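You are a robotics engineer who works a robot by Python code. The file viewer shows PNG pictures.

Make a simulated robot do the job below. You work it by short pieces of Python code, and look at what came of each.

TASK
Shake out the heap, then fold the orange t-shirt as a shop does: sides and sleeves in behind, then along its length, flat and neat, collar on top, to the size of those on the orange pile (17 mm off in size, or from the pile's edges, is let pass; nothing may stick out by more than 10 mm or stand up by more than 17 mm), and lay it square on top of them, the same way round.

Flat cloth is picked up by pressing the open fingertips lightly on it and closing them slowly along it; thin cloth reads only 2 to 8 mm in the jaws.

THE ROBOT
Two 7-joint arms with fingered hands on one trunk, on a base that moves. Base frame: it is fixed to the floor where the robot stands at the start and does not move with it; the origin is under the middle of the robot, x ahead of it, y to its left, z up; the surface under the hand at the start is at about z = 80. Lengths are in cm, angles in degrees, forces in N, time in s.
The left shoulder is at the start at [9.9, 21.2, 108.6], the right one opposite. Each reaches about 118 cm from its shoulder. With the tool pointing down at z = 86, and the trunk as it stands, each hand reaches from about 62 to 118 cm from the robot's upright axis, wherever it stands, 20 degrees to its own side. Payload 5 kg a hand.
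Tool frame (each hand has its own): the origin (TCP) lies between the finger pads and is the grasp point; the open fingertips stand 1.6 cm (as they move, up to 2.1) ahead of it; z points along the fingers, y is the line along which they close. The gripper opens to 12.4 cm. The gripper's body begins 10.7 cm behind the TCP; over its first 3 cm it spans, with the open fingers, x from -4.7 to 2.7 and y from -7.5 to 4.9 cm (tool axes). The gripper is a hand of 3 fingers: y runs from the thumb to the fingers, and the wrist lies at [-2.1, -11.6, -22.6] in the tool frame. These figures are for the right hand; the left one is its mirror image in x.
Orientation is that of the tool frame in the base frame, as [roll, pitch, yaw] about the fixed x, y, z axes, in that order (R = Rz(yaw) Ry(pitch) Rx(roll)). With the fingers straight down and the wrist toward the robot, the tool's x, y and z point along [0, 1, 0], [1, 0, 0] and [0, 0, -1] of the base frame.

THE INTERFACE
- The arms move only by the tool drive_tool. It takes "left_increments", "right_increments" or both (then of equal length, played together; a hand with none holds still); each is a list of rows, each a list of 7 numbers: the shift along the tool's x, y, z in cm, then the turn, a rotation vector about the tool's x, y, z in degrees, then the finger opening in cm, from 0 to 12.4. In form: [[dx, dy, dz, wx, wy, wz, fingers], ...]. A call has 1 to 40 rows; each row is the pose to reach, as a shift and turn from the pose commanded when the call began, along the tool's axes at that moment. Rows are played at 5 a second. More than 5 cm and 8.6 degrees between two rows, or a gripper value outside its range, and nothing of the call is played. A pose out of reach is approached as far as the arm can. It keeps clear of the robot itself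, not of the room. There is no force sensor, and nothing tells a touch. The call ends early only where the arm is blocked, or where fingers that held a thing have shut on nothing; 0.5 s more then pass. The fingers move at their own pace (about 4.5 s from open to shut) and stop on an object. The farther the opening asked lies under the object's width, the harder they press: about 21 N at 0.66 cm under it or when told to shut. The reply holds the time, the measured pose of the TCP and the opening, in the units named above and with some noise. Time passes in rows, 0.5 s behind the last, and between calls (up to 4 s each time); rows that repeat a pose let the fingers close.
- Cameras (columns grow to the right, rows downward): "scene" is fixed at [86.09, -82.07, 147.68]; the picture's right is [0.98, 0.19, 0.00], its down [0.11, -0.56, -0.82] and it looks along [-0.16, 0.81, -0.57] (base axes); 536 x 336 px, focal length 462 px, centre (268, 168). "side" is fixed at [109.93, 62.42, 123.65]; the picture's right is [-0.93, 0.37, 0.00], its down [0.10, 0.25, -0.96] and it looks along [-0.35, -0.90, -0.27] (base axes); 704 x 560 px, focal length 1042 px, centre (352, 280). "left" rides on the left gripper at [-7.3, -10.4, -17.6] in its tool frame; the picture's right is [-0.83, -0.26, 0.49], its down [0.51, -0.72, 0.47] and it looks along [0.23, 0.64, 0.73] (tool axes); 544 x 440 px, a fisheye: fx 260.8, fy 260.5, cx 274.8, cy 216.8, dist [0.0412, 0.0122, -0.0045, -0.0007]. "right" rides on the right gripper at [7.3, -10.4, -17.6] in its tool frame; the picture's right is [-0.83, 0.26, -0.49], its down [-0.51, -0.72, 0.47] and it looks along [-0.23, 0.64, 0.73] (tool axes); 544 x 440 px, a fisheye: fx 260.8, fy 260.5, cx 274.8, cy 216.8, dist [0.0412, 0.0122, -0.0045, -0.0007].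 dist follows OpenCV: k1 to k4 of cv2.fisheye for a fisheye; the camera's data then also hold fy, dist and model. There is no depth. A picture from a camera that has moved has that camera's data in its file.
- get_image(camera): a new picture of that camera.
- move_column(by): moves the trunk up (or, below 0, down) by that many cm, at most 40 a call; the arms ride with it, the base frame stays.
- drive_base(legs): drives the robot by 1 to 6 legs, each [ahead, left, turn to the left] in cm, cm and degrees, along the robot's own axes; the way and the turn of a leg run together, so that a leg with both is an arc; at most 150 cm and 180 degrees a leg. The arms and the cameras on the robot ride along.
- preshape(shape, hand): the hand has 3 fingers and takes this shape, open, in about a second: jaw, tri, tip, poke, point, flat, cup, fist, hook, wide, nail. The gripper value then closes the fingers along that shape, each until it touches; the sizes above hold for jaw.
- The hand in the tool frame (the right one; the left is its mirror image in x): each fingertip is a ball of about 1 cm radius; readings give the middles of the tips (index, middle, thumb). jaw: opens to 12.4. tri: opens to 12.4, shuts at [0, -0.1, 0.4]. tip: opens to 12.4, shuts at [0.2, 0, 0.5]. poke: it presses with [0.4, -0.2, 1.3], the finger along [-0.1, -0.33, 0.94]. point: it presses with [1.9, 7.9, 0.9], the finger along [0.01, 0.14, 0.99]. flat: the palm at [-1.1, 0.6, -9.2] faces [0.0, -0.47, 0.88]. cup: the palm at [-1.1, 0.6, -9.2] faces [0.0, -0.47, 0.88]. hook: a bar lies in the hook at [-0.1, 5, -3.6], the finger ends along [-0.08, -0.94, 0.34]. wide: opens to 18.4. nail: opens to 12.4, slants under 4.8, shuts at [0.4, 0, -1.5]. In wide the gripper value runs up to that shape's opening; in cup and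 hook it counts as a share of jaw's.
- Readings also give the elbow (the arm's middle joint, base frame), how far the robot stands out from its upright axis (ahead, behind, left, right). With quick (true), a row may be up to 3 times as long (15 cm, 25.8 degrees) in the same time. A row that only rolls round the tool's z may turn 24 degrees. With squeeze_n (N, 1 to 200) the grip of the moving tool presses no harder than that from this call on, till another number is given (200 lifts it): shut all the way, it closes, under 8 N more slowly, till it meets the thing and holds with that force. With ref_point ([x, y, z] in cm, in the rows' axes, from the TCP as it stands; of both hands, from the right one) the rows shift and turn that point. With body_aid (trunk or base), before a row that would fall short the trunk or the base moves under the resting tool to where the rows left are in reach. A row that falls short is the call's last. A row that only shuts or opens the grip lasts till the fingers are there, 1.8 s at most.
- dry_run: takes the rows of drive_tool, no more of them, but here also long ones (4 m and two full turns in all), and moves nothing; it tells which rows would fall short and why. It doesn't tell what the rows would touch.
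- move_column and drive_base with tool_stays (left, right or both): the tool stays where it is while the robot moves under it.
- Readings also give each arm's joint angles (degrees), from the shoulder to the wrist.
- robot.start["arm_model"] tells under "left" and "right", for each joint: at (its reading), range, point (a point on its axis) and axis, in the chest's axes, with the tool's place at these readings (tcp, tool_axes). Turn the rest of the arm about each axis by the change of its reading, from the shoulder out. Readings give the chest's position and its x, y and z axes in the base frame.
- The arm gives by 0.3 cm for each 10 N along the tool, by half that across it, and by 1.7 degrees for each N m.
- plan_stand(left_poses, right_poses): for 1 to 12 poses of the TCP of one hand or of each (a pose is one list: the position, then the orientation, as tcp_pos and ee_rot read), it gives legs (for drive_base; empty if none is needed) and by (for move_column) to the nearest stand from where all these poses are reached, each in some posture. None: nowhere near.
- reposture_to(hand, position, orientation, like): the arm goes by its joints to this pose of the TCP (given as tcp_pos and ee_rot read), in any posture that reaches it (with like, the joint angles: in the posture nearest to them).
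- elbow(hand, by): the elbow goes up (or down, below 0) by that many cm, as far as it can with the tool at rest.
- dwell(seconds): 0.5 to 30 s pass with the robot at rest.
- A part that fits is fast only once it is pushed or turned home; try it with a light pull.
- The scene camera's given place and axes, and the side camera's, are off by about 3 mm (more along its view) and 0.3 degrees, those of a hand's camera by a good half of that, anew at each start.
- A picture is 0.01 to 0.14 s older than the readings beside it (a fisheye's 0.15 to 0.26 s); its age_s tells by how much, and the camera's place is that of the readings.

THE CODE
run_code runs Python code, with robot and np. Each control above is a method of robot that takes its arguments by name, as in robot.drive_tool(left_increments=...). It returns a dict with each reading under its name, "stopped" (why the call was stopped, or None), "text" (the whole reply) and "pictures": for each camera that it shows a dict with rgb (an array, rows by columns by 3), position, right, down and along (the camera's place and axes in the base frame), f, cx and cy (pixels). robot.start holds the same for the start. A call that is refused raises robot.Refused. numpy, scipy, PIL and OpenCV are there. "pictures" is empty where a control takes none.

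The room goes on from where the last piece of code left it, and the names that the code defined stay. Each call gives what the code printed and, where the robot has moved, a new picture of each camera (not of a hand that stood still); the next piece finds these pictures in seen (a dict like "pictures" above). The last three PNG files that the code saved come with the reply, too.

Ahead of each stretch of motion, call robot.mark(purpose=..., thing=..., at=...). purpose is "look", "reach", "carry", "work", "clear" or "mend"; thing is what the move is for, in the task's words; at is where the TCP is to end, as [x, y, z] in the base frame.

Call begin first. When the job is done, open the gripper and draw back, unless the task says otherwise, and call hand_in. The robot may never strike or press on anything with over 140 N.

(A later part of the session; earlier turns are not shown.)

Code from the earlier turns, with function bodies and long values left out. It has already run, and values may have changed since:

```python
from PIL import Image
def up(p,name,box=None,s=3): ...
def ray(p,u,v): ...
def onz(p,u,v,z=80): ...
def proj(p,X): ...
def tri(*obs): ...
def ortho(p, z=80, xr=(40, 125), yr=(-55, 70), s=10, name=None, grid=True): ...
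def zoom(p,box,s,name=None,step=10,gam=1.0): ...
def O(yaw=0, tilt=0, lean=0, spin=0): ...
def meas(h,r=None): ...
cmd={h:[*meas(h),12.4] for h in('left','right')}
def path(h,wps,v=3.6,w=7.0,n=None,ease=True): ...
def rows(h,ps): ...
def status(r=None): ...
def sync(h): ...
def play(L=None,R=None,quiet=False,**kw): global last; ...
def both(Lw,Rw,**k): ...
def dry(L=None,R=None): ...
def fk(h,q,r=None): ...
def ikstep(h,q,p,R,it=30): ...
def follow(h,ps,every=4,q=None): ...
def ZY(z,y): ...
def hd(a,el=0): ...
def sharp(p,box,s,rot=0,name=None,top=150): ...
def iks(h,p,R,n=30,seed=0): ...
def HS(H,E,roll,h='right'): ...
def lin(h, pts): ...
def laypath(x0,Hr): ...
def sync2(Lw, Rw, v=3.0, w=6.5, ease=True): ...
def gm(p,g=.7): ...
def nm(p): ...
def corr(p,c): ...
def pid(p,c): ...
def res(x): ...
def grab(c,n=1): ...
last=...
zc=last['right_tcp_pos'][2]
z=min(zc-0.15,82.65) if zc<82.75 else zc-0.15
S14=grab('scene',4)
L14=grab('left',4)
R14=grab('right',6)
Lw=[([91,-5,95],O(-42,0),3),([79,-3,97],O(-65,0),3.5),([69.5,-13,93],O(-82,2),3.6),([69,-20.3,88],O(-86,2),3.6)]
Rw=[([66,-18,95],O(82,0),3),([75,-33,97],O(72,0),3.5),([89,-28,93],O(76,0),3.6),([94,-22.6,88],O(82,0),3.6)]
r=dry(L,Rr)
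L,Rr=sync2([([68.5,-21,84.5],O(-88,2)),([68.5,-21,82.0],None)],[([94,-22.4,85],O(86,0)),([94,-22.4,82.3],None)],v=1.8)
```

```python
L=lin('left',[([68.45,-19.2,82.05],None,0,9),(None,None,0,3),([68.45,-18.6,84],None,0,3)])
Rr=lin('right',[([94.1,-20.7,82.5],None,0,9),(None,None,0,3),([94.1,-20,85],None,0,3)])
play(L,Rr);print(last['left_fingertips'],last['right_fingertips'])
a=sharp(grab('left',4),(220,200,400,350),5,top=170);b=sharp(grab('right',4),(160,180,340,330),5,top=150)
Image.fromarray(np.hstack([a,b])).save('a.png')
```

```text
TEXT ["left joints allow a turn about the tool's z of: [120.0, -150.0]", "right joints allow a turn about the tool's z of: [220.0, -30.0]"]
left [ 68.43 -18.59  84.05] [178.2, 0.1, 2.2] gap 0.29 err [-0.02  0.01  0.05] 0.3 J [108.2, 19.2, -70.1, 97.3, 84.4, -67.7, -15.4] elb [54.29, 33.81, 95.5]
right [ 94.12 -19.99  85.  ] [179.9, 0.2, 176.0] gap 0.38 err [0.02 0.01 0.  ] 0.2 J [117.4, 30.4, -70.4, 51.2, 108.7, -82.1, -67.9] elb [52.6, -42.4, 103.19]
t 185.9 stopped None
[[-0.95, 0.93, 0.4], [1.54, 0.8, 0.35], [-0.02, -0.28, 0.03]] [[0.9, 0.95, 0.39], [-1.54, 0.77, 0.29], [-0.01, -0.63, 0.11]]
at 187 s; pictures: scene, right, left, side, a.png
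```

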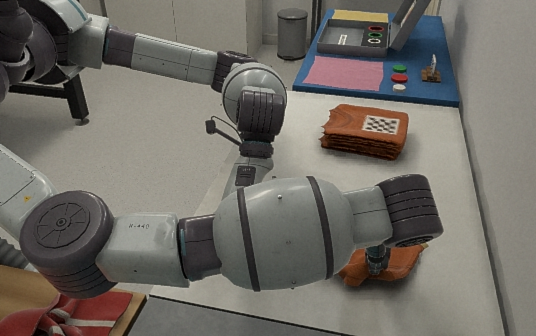

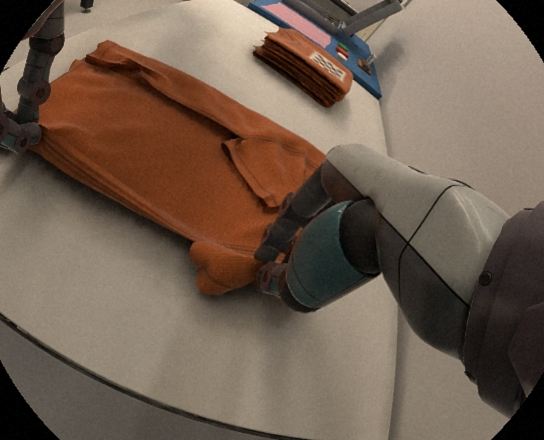

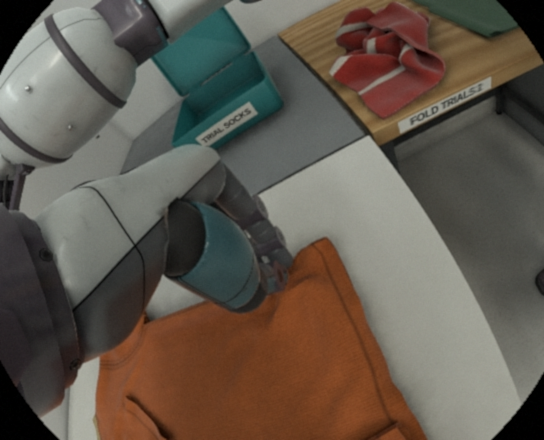

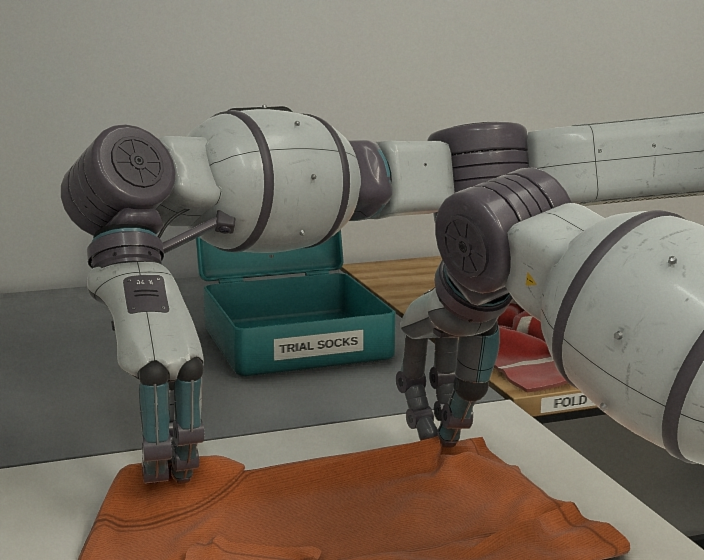

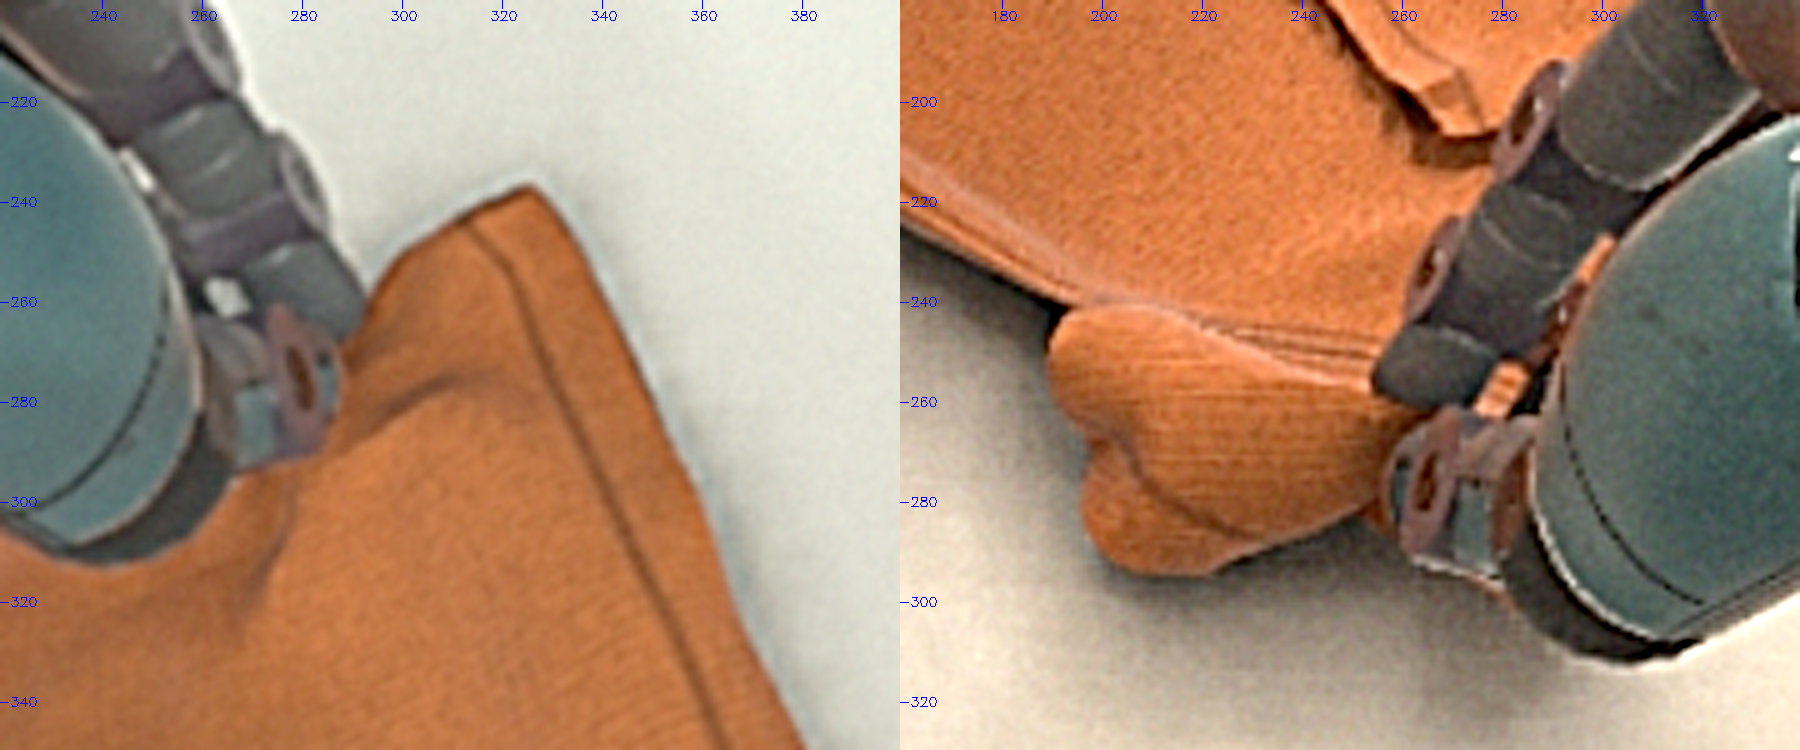

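```python
robot.mark(purpose='work',thing='fold the right side and sleeve of the t-shirt in',at=[94,-5,84.3])
Lw=[([68.4,-17,85.3],O(-88,8)),([68.4,-14,85.6],O(-88,17)),([68.4,-11.2,84.4],O(-88,25)),([68.4,-10,83.3],O(-88,28))]
Rw=[([94.1,-17.7,87.6],O(87,-4)),([94,-13,88.3],O(88,-10)),([93.9,-8,86.2],O(88,-16)),([93.8,-6,84.4],O(88,-18))]
L,Rr=sync2(Lw,Rw,v=1.7,w=4)
follow('left',L,5);follow('right',Rr,5);r=dry(L,Rr)
if 'every row is in reach' in r:
    play(L,Rr)
    S16=grab('scene',3);L16=grab('left',4);R16=grab('right',6)
    Image.fromarray(np.hstack([ortho(gm(p,.65),z=81.2,xr=(58,110),yr=(-27,13),s=14) for p in (S16,L16,R16)])).save('a.png')
```

```text
0 [ 68.44 -18.48  84.16] [108.  20. -70.  98.  85. -67. -16.] 0.0 elb [54.17 34.03 95.33] wr [ 70.13  -5.86 106.17]
5 [ 68.4  -14.5   85.59] [101.  27. -63. 103.  90. -59. -23.] 0.0 elb [50.39 40.38 91.5 ] wr [ 69.93   2.71 104.25]
10 [ 68.4  -10.54  83.87] [ 92.  33. -57. 105.  98. -52. -35.] 0.0 elb [45.41 44.93 86.79] wr [69.82  9.97 98.84]
12 [ 68.4 -10.   83.3] [ 90.  34. -56. 105.  99. -51. -37.] 0.0 elb [44.63 45.39 86.06] wr [69.8  10.86 97.78]
0 [ 94.1  -19.83  85.31] [118.  30. -71.  51. 108. -83. -68.] 0.0 elb [ 52.71 -42.19 103.5 ] wr [ 95.44 -31.38 107.94]
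5 [ 94.02 -13.83  88.27] [122.  24. -75.  51. 104. -85. -61.] 0.0 elb [ 54.89 -37.7  106.64] wr [ 95.85 -21.82 112.35]
10 [93.85 -6.88 85.32] [123.  17. -80.  50.  98. -84. -56.] 0.0 elb [ 56.65 -31.77 106.8 ] wr [ 95.83 -11.39 110.27]
12 [93.8 -6.  84.4] [123.  16. -81.  49.  98. -84. -56.] 0.0 elb [ 56.81 -30.96 106.52] wr [ 95.79 -10.11 109.43]
every row is in reach
left fingertips at the last pose, as now bent (base frame): [[67.5, -11.0, 83.4], [69.9, -10.8, 83.3], [68.4, -9.7, 83.1]]
right fingertips at the last pose, as now bent (base frame): [[92.8, -5.1, 83.7], [95.3, -5.4, 83.9], [93.8, -6.6, 84.5]]
TEXT ["left joints allow a turn about the tool's z of: [160.0, -180.0]", "right joints allow a turn about the tool's z of: [190.0, -20.0]"]
left [ 68.39 -10.01  83.34] [152.2, 0.1, 1.8] gap 0.27 err [-0.01 -0.01  0.04] 0.3 J [90.5, 33.8, -56.2, 105.0, 98.9, -51.7, -37.2] elb [44.7, 45.27, 85.99]
right [93.86 -6.03 84.39] [-162.3, 0.3, 177.9] gap 0.17 err [ 0.06 -0.03 -0.01] 0.4 J [123.1, 16.3, -80.9, 49.7, 98.0, -83.0, -55.5] elb [56.8, -31.2, 106.59]
t 189.6 stopped None
at 191 s; pictures: scene, right, left, side, a.png
```

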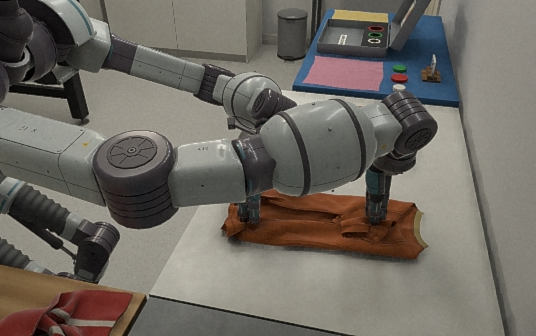

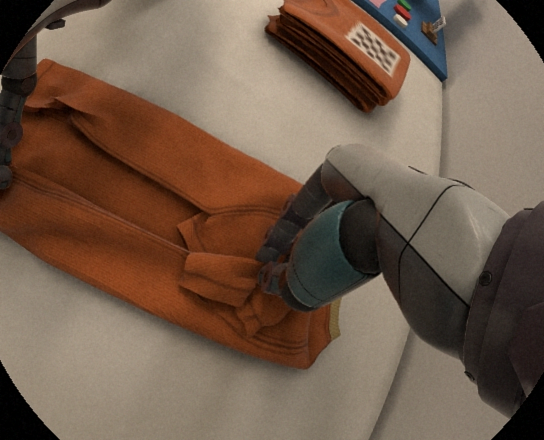

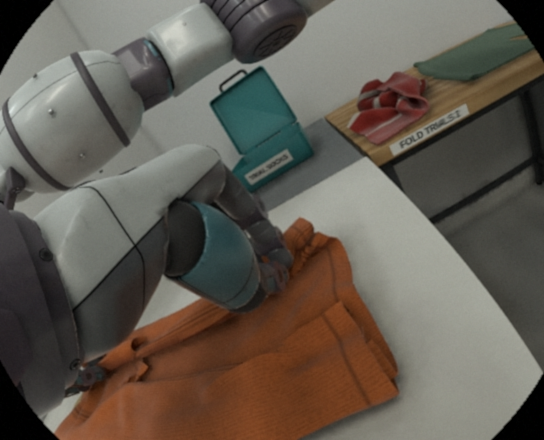

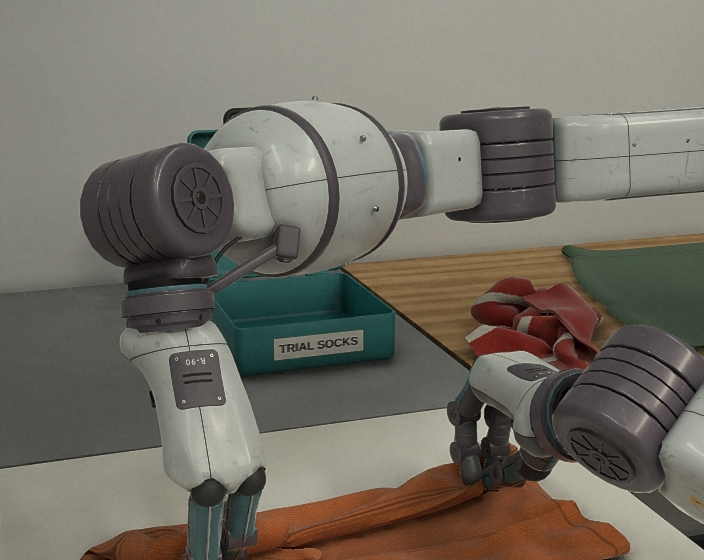

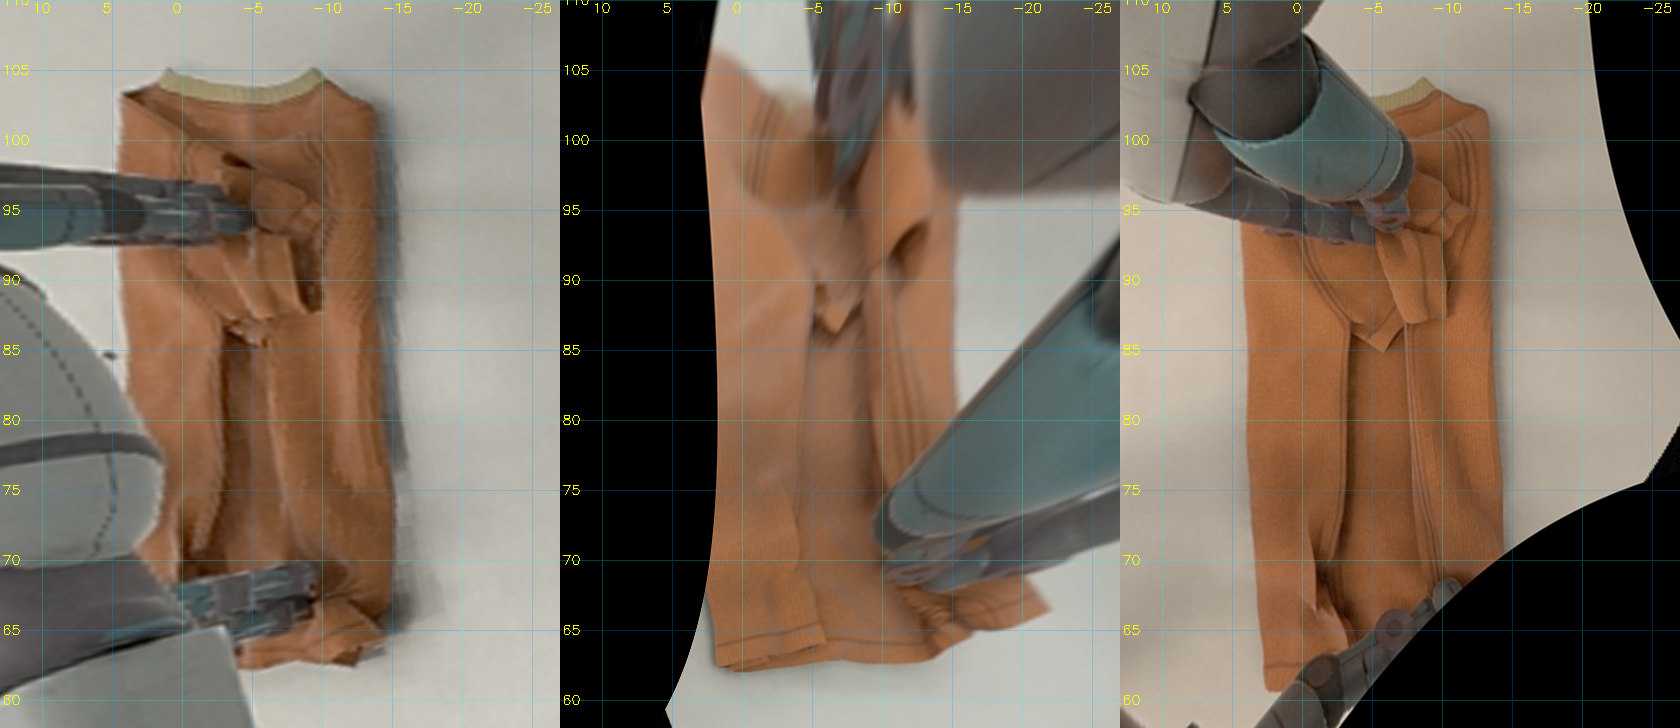

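```python
L=lin('left',[([68.2,-7.8,83.5],O(-88,27),0,5)]);Rr=lin('right',[([93.8,-5.2,84.3],None,0,5)])
play(L,Rr)
S16=grab('scene',5);L16=grab('left',6);R16=grab('right',6)
Image.fromarray(np.hstack([ortho(gm(p,.65),z=81.0,xr=(58,110),yr=(-22,10),s=16) for p in (S16,R16)])).save('a.png')
a=sharp(L16,(240,190,390,330),6,top=170);b=zoom(S16,(205,180,295,264),10,gam=.6)
Image.fromarray(np.hstack([a,b])).save('b.png')
sharp(R16,(150,200,360,380),5,name='c.png',top=150);
```

```text
TEXT ["left joints allow a turn about the tool's z of: [160.0, -180.0]", "right joints allow a turn about the tool's z of: [190.0, -20.0]"]
left [68.15 -7.77 83.52] [153.2, 0.3, 1.9] gap 0.27 err [-0.05  0.03  0.02] 0.4 J [90.7, 36.1, -55.9, 106.0, 100.3, -52.7, -37.7] elb [44.01, 47.0, 86.81]
right [93.87 -5.16 84.33] [-162.2, -0.2, 178.0] gap 0.17 err [0.07 0.04 0.03] 0.3 J [123.0, 15.2, -80.8, 48.6, 98.0, -83.4, -55.4] elb [57.0, -30.31, 106.6]
t 193.8 stopped None
at 194 s; pictures: scene, right, left, side, a.png, b.png, c.png
```

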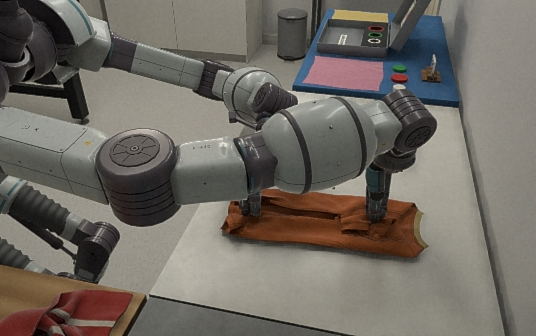

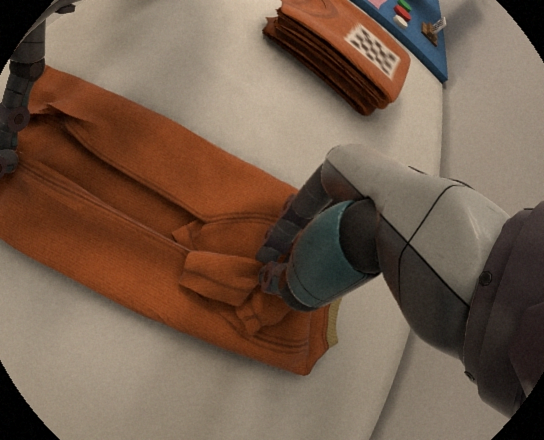

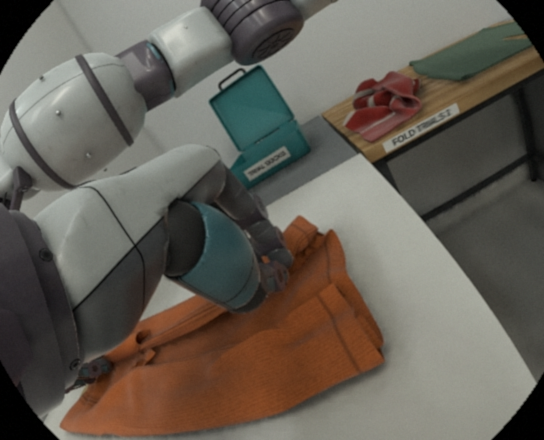

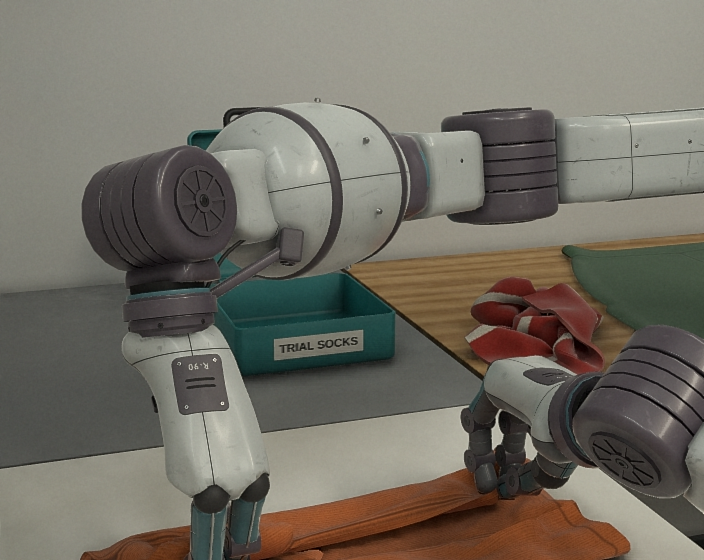

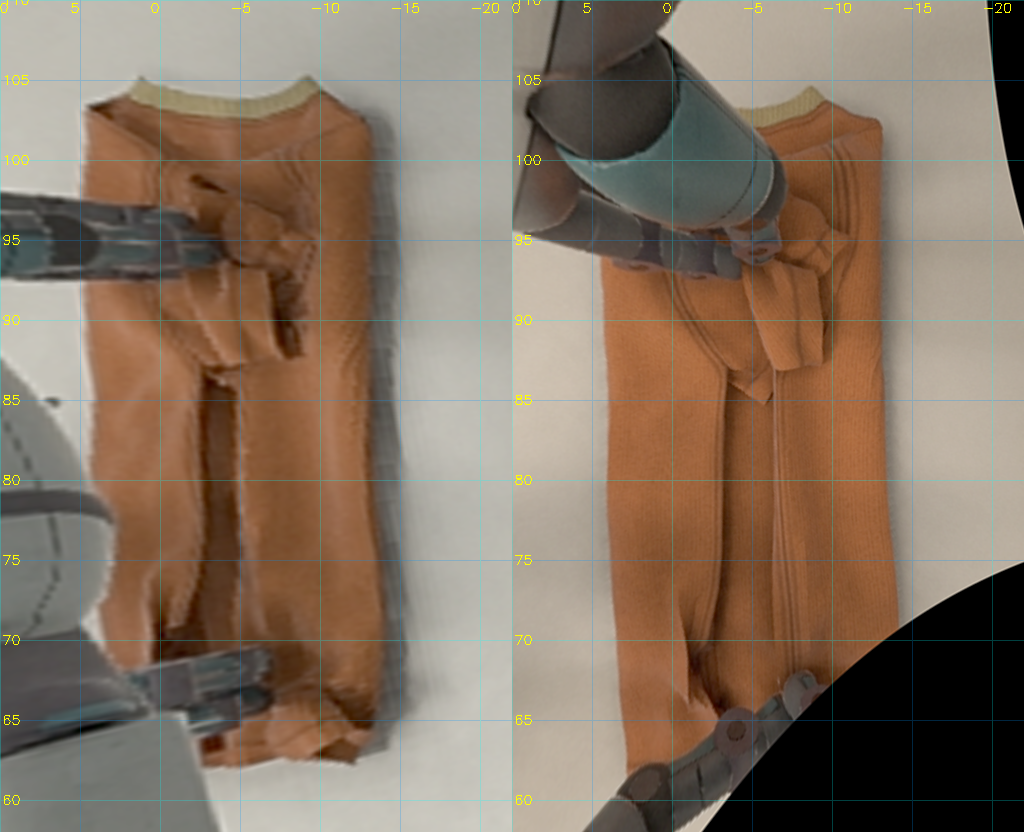

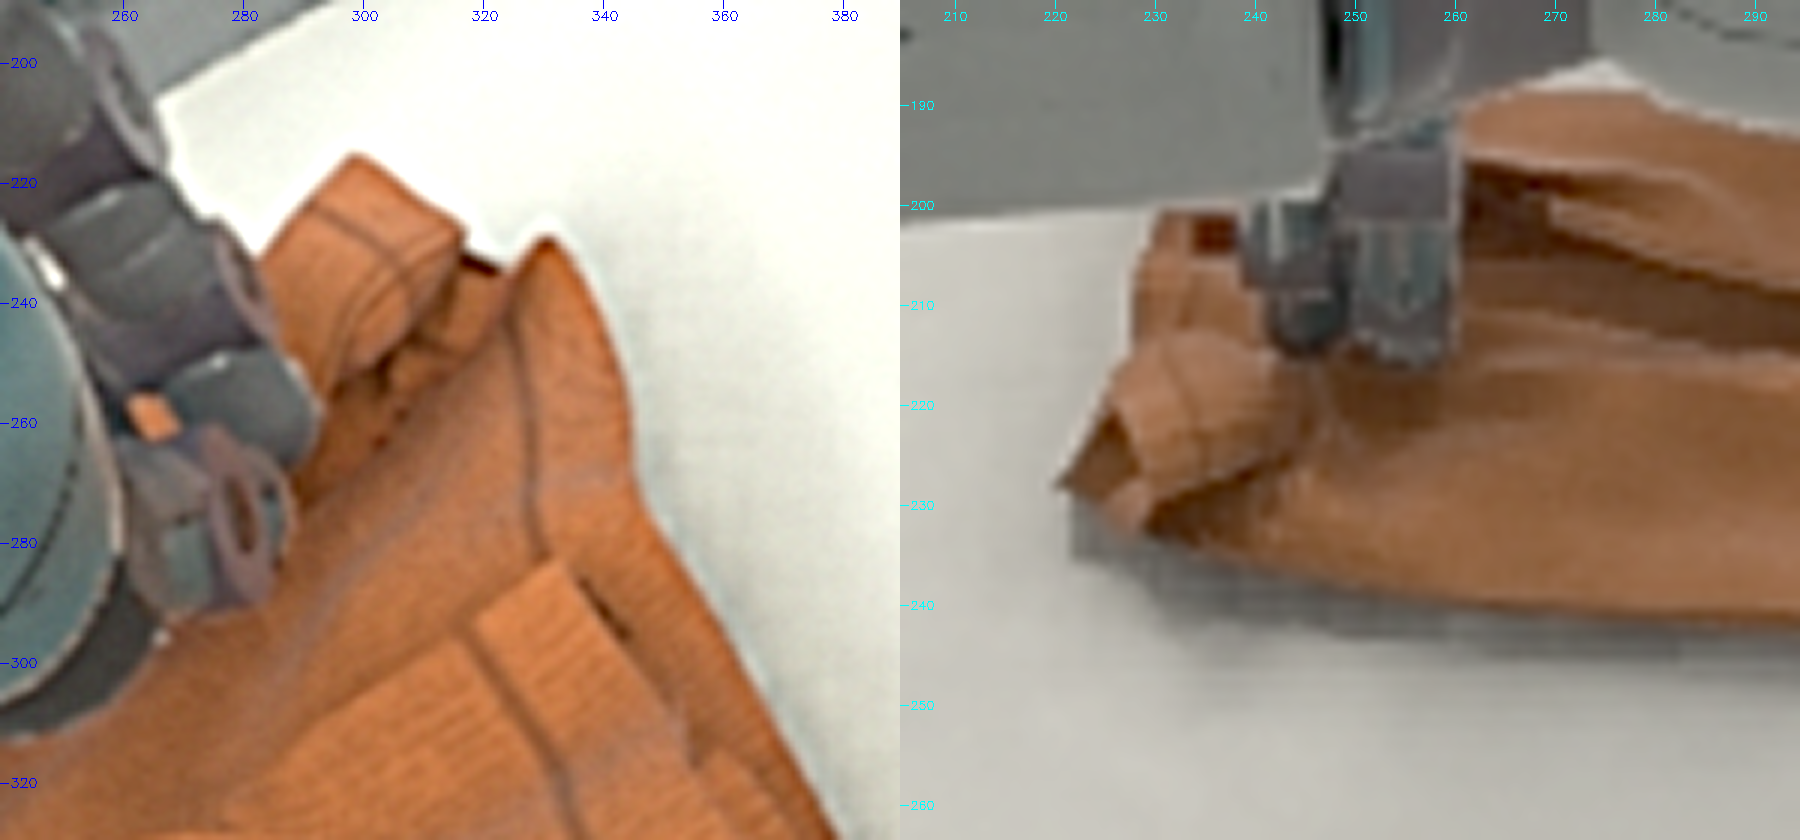

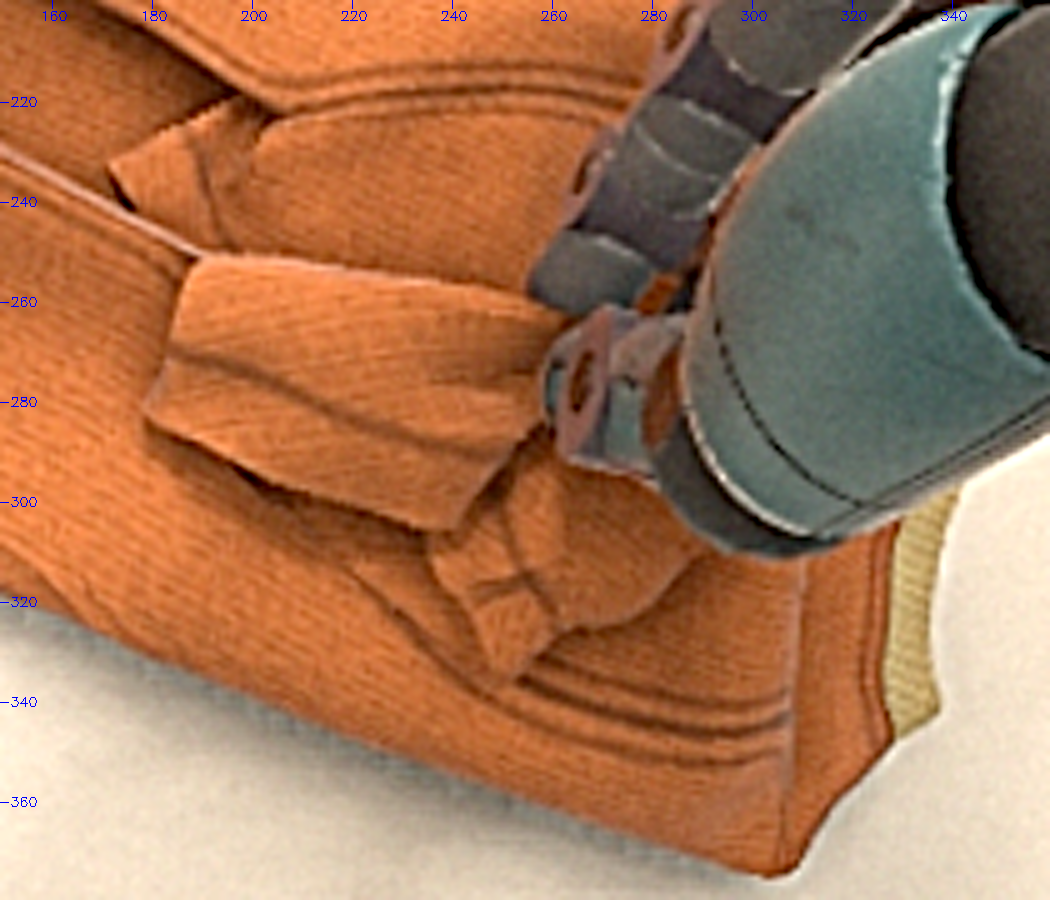

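```python
robot.mark(purpose='clear',thing='let go of the folded right side of the t-shirt',at=[93.8,-7,90])
L=lin('left',[([68.2,-6.6,83.9],O(-88,22),2.5,6),([68,-5.5,87],O(-88,12),3,4),([67,-6,90],O(-88,5),3,3)])
Rr=lin('right',[([93.8,-5.2,84.6],None,2.5,6),([93.8,-5.8,87.5],O(88,-8),3,4),([93.8,-8,90.5],O(88,0),3,3)])
play(L,Rr)
S16=grab('scene',5);L16=grab('left',6);R16=grab('right',8)
Image.fromarray(np.hstack([ortho(gm(p,.65),z=81.2,xr=(58,110),yr=(-22,10),s=16) for p in (S16,L16,R16)])).save('a.png')
zoom(S16,(205,175,440,275),7,'b.png',gam=.6)
a=sharp(L16,(270,210,440,390),5,top=170);b=sharp(R16,(150,200,330,380),5,top=150)
Image.fromarray(np.hstack([a,b])).save('c.png')
```

```text
TEXT ["left joints allow a turn about the tool's z of: [160.0, -210.0]", "right joints allow a turn about the tool's z of: [210.0, -30.0]"]
left [66.98 -5.96 89.97] [175.2, 0.0, 2.1] gap 2.89 err [-0.02  0.04 -0.03] 0.2 J [107.7, 33.5, -62.9, 107.4, 93.3, -70.5, -19.5] elb [49.9, 44.9, 96.89]
right [93.82 -7.95 90.5 ] [179.9, 0.1, 178.2] gap 2.75 err [0.02 0.05 0.  ] 0.2 J [121.4, 22.9, -71.5, 52.4, 108.3, -81.5, -60.2] elb [55.2, -36.71, 106.0]
t 197.6 stopped None
at 198 s; pictures: scene, right, left, side, a.png, b.png, c.png
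```

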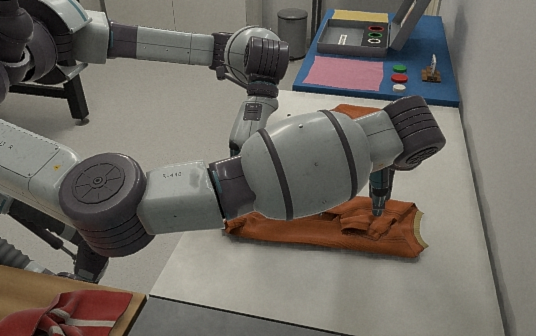

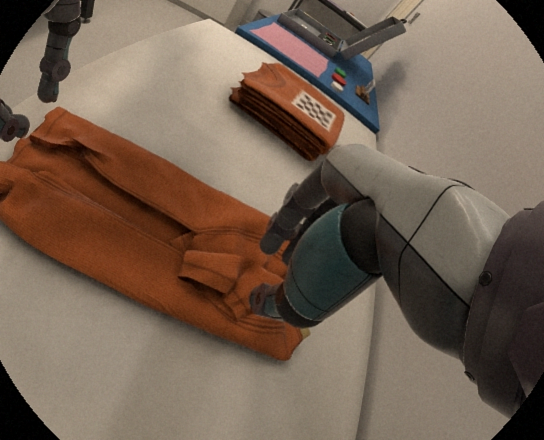

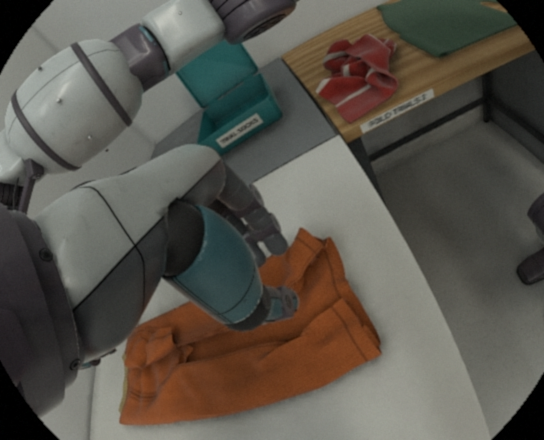

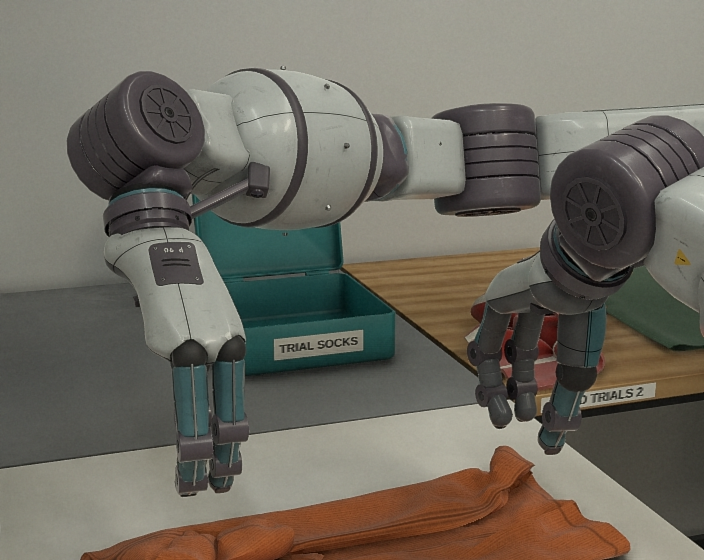

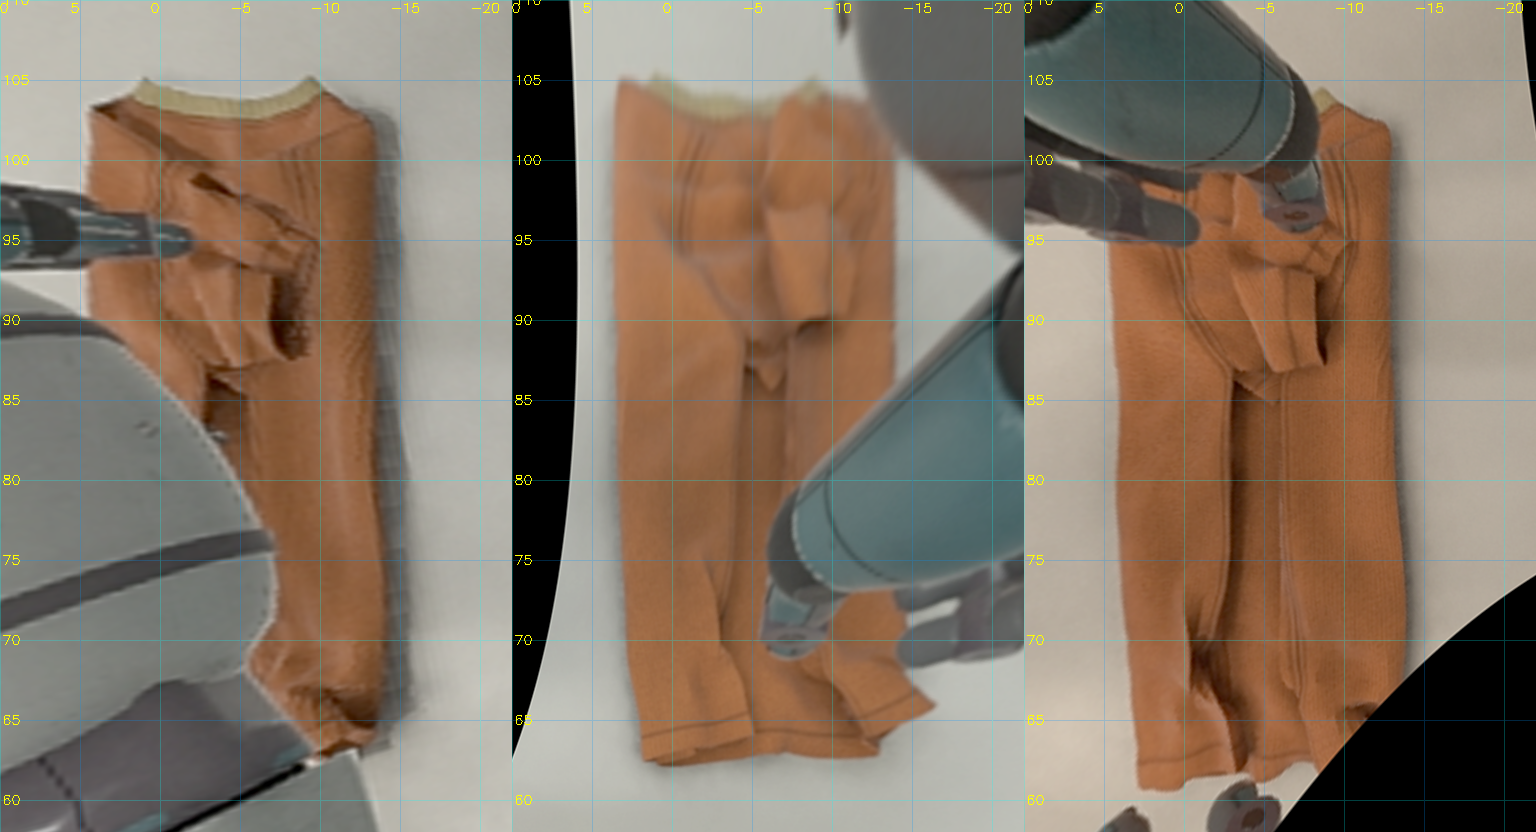

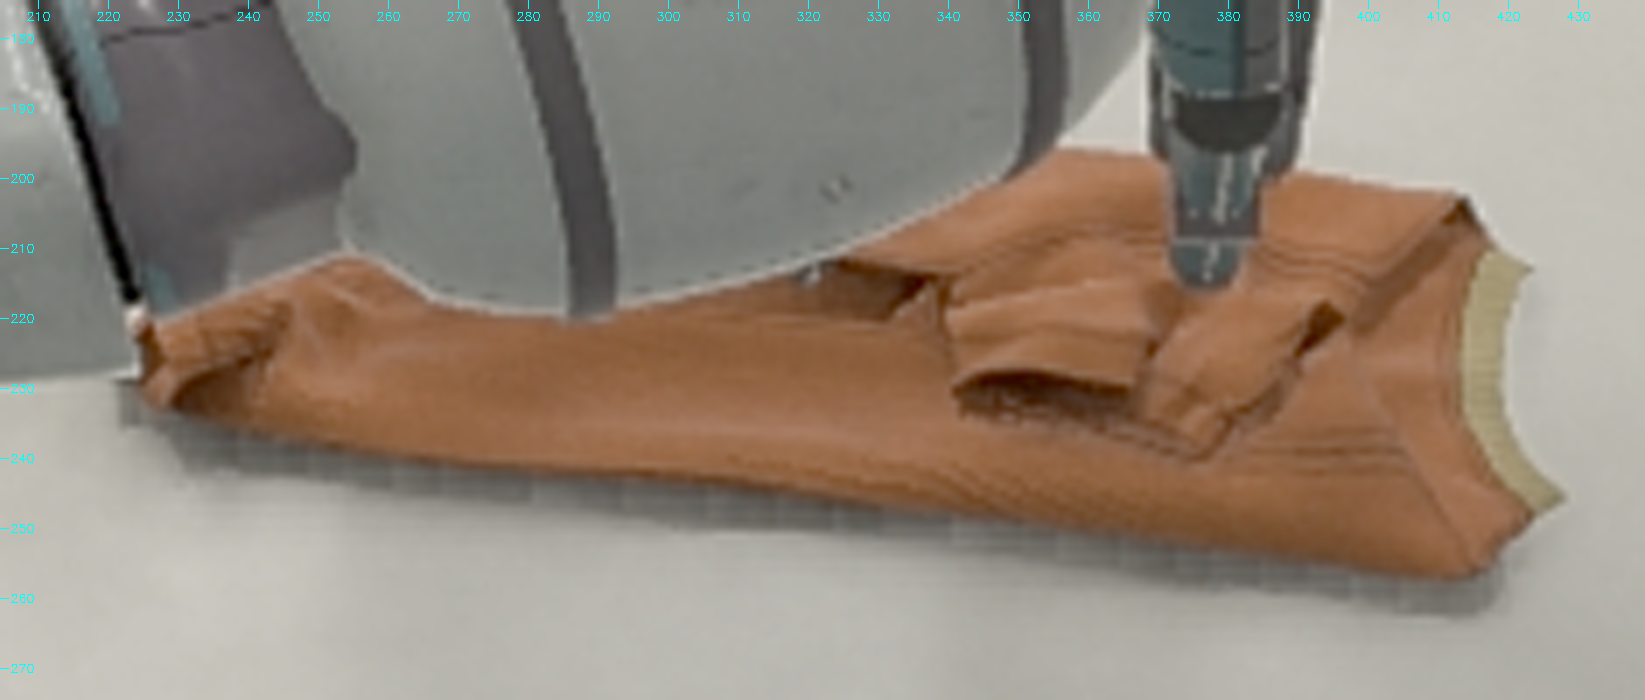

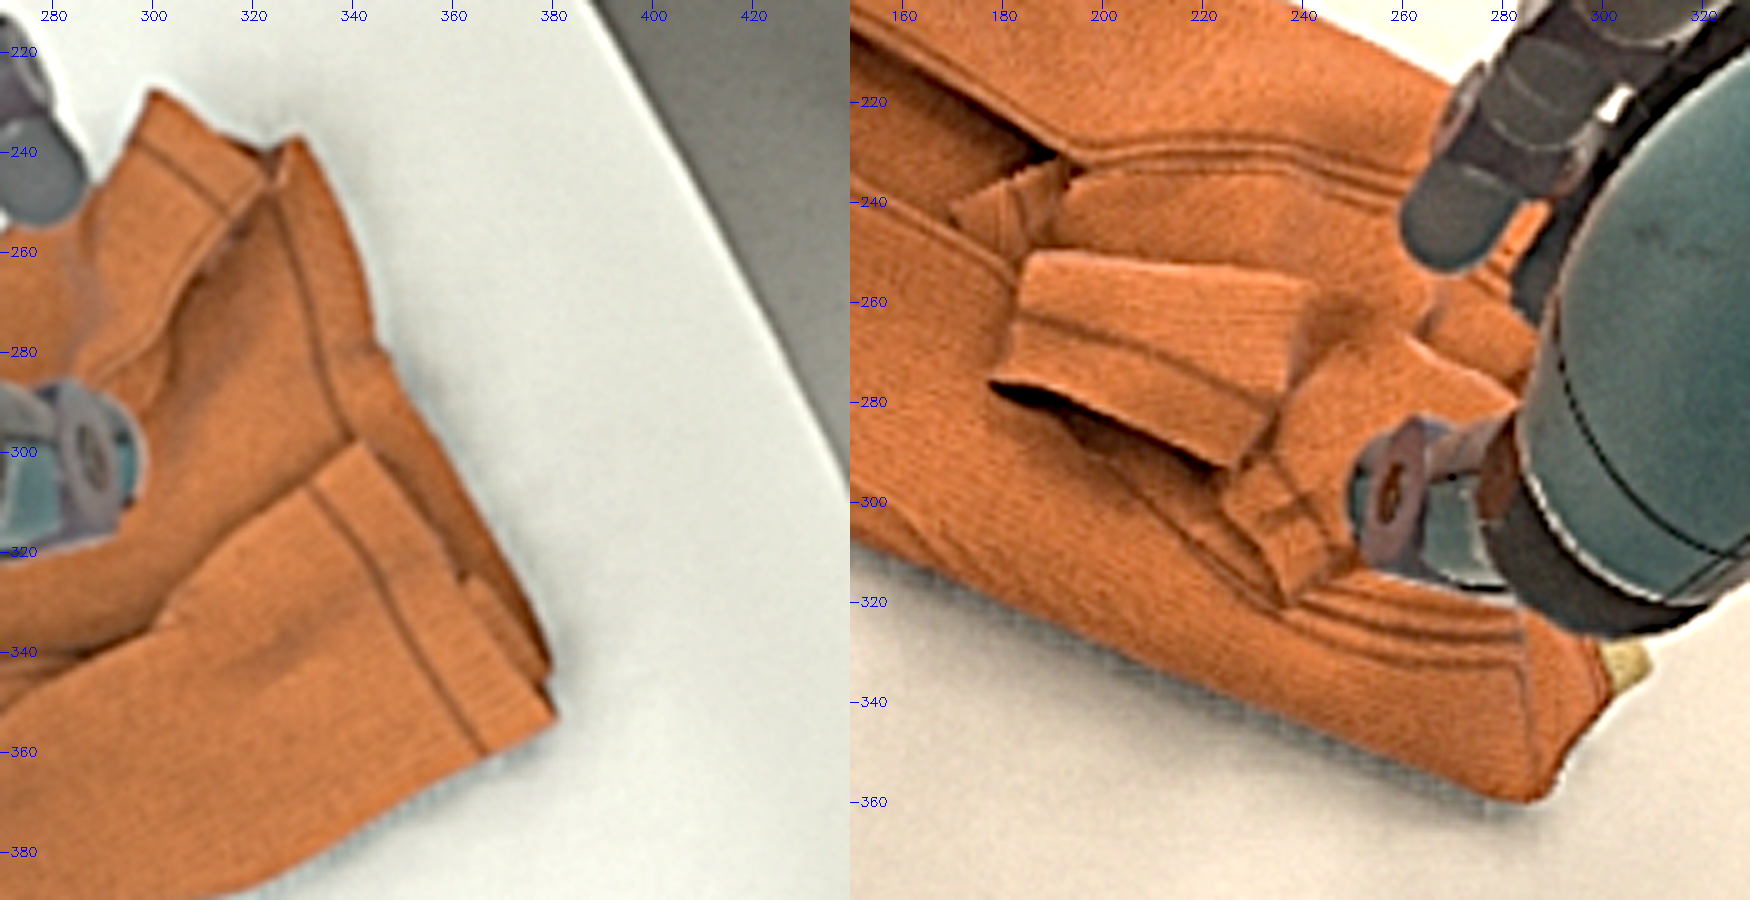

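```python
S17=grab('scene',6); D17=grab('side',6); L17=grab('left',4); R17=grab('right',4)
import inspect
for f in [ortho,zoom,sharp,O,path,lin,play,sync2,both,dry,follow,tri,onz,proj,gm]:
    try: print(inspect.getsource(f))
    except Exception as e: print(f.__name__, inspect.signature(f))
from PIL import Image
Image.fromarray(S17['rgb'].astype(np.uint8)).resize((1072,672),Image.LANCZOS).save('s.png')
Image.fromarray(D17['rgb'].astype(np.uint8)).save('d.png')
Image.fromarray(np.hstack([L17['rgb'],R17['rgb']]).astype(np.uint8)).save('h.png')
print(cmd)
```

```text
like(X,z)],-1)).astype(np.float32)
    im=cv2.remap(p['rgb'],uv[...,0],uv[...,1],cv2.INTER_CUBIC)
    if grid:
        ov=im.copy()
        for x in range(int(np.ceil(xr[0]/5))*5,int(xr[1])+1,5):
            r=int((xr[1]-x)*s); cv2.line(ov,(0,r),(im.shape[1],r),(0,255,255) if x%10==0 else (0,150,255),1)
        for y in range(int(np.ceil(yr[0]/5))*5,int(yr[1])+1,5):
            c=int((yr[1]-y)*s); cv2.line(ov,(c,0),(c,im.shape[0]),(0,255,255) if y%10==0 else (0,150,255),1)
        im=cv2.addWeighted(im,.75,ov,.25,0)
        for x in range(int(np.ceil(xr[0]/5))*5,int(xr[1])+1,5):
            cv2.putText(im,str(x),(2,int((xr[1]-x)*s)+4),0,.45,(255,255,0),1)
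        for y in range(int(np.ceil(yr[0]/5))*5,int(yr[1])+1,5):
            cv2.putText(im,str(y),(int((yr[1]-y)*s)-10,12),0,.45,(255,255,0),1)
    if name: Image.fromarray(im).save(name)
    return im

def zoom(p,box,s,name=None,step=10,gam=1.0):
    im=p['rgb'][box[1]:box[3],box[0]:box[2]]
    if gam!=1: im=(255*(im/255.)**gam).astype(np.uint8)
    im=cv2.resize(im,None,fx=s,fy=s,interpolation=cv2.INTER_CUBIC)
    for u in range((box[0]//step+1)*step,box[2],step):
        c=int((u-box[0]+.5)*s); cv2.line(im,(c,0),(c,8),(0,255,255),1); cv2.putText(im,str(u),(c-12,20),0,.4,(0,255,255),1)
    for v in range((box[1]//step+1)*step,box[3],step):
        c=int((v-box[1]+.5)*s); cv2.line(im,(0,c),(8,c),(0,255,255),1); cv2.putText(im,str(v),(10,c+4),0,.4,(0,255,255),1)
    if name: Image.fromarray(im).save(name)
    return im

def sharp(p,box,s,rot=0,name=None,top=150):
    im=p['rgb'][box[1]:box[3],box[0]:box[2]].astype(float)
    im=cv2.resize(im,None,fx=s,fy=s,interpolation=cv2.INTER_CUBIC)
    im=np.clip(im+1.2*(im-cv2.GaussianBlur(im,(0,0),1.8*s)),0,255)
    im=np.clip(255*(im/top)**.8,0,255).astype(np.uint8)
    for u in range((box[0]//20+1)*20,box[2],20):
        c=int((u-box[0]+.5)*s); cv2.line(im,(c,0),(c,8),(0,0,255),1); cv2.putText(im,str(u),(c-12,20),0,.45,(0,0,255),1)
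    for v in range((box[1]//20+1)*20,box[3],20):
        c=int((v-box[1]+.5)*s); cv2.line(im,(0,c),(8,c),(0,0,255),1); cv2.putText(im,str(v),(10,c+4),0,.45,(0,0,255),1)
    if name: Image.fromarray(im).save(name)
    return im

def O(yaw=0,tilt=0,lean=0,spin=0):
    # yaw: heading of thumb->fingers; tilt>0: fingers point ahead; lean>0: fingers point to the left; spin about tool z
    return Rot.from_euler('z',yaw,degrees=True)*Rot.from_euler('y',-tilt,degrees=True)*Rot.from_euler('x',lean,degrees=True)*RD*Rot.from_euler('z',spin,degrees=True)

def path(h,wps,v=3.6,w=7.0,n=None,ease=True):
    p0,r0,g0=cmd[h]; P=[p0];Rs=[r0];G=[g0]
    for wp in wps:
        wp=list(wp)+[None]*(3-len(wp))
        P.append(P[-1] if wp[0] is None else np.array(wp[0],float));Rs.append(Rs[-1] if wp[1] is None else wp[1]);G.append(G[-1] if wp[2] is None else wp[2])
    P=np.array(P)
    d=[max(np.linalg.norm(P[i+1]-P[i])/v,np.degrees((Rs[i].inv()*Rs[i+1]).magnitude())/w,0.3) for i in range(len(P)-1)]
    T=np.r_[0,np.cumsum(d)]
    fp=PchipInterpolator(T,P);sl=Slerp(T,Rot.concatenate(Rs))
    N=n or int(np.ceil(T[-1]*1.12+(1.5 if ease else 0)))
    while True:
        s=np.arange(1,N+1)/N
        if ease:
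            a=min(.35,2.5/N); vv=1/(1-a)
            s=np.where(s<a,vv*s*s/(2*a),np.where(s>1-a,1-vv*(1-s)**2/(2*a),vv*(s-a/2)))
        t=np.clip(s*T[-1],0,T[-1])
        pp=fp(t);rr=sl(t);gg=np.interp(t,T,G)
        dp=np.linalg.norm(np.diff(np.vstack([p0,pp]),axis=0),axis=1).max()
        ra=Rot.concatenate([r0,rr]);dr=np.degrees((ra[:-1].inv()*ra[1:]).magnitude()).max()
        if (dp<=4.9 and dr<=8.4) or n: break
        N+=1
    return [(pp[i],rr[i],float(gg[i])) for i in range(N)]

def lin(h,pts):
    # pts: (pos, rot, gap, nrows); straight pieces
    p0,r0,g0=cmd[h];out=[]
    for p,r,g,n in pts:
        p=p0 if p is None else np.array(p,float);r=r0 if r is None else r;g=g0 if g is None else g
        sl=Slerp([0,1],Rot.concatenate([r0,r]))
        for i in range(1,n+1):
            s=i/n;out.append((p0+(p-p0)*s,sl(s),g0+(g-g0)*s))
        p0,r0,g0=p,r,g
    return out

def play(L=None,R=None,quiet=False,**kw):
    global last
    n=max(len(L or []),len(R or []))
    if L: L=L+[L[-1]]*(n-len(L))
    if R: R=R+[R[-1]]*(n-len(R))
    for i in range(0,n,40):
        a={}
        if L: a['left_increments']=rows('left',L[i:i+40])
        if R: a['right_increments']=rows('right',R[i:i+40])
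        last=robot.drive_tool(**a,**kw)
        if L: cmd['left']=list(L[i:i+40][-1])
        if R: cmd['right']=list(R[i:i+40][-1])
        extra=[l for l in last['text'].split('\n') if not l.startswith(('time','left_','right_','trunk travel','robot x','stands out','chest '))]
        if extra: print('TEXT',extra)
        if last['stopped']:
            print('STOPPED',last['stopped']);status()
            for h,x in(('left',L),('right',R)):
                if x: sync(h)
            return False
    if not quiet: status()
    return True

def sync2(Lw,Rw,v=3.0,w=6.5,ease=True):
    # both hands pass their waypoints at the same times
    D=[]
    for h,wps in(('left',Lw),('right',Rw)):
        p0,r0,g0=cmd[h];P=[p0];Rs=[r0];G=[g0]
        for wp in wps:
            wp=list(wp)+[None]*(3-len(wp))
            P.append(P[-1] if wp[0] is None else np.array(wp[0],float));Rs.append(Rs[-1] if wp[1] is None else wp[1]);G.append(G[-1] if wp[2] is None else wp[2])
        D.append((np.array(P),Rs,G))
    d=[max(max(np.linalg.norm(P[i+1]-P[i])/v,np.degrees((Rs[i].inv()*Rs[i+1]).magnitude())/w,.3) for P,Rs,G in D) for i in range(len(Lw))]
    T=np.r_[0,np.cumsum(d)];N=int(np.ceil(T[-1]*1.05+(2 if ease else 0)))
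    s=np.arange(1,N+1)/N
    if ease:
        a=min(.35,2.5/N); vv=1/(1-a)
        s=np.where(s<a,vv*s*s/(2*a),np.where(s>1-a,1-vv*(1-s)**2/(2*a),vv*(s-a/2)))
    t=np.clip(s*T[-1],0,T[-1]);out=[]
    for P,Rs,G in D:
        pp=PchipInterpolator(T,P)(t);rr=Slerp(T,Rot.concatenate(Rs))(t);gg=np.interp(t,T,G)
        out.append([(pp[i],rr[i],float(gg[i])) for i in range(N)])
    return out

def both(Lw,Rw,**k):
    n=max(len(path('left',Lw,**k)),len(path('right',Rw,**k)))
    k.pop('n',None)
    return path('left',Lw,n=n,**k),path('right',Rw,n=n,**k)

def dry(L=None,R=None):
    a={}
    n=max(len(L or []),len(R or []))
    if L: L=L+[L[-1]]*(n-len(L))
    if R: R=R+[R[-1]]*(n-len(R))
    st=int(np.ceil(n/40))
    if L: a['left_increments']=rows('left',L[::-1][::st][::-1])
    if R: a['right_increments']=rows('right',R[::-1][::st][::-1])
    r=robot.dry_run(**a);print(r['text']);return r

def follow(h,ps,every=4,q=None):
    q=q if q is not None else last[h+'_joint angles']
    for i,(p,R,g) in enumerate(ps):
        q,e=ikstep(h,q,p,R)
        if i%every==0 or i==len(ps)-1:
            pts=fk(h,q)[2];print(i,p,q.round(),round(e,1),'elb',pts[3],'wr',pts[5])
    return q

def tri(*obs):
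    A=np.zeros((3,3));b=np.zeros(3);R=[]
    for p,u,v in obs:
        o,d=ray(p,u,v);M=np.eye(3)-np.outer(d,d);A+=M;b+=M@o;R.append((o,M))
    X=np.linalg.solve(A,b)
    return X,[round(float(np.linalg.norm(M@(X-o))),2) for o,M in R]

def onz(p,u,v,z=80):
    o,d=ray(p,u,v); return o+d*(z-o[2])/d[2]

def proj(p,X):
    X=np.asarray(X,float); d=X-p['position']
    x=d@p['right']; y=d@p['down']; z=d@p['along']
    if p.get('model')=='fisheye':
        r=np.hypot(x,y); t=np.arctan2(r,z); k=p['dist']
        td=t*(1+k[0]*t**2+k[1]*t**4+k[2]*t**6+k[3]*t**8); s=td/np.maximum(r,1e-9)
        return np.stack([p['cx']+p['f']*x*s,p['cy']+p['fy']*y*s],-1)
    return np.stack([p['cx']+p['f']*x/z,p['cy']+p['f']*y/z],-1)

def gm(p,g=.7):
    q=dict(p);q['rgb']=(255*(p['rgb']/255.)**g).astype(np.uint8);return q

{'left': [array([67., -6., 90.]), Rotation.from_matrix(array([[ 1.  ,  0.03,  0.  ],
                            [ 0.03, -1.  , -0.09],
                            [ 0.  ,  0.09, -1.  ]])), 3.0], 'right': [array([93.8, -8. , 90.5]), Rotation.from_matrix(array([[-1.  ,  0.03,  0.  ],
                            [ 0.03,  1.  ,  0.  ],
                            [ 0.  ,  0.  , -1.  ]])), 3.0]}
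at 198 s; pictures: s.png, d.png, h.png
```

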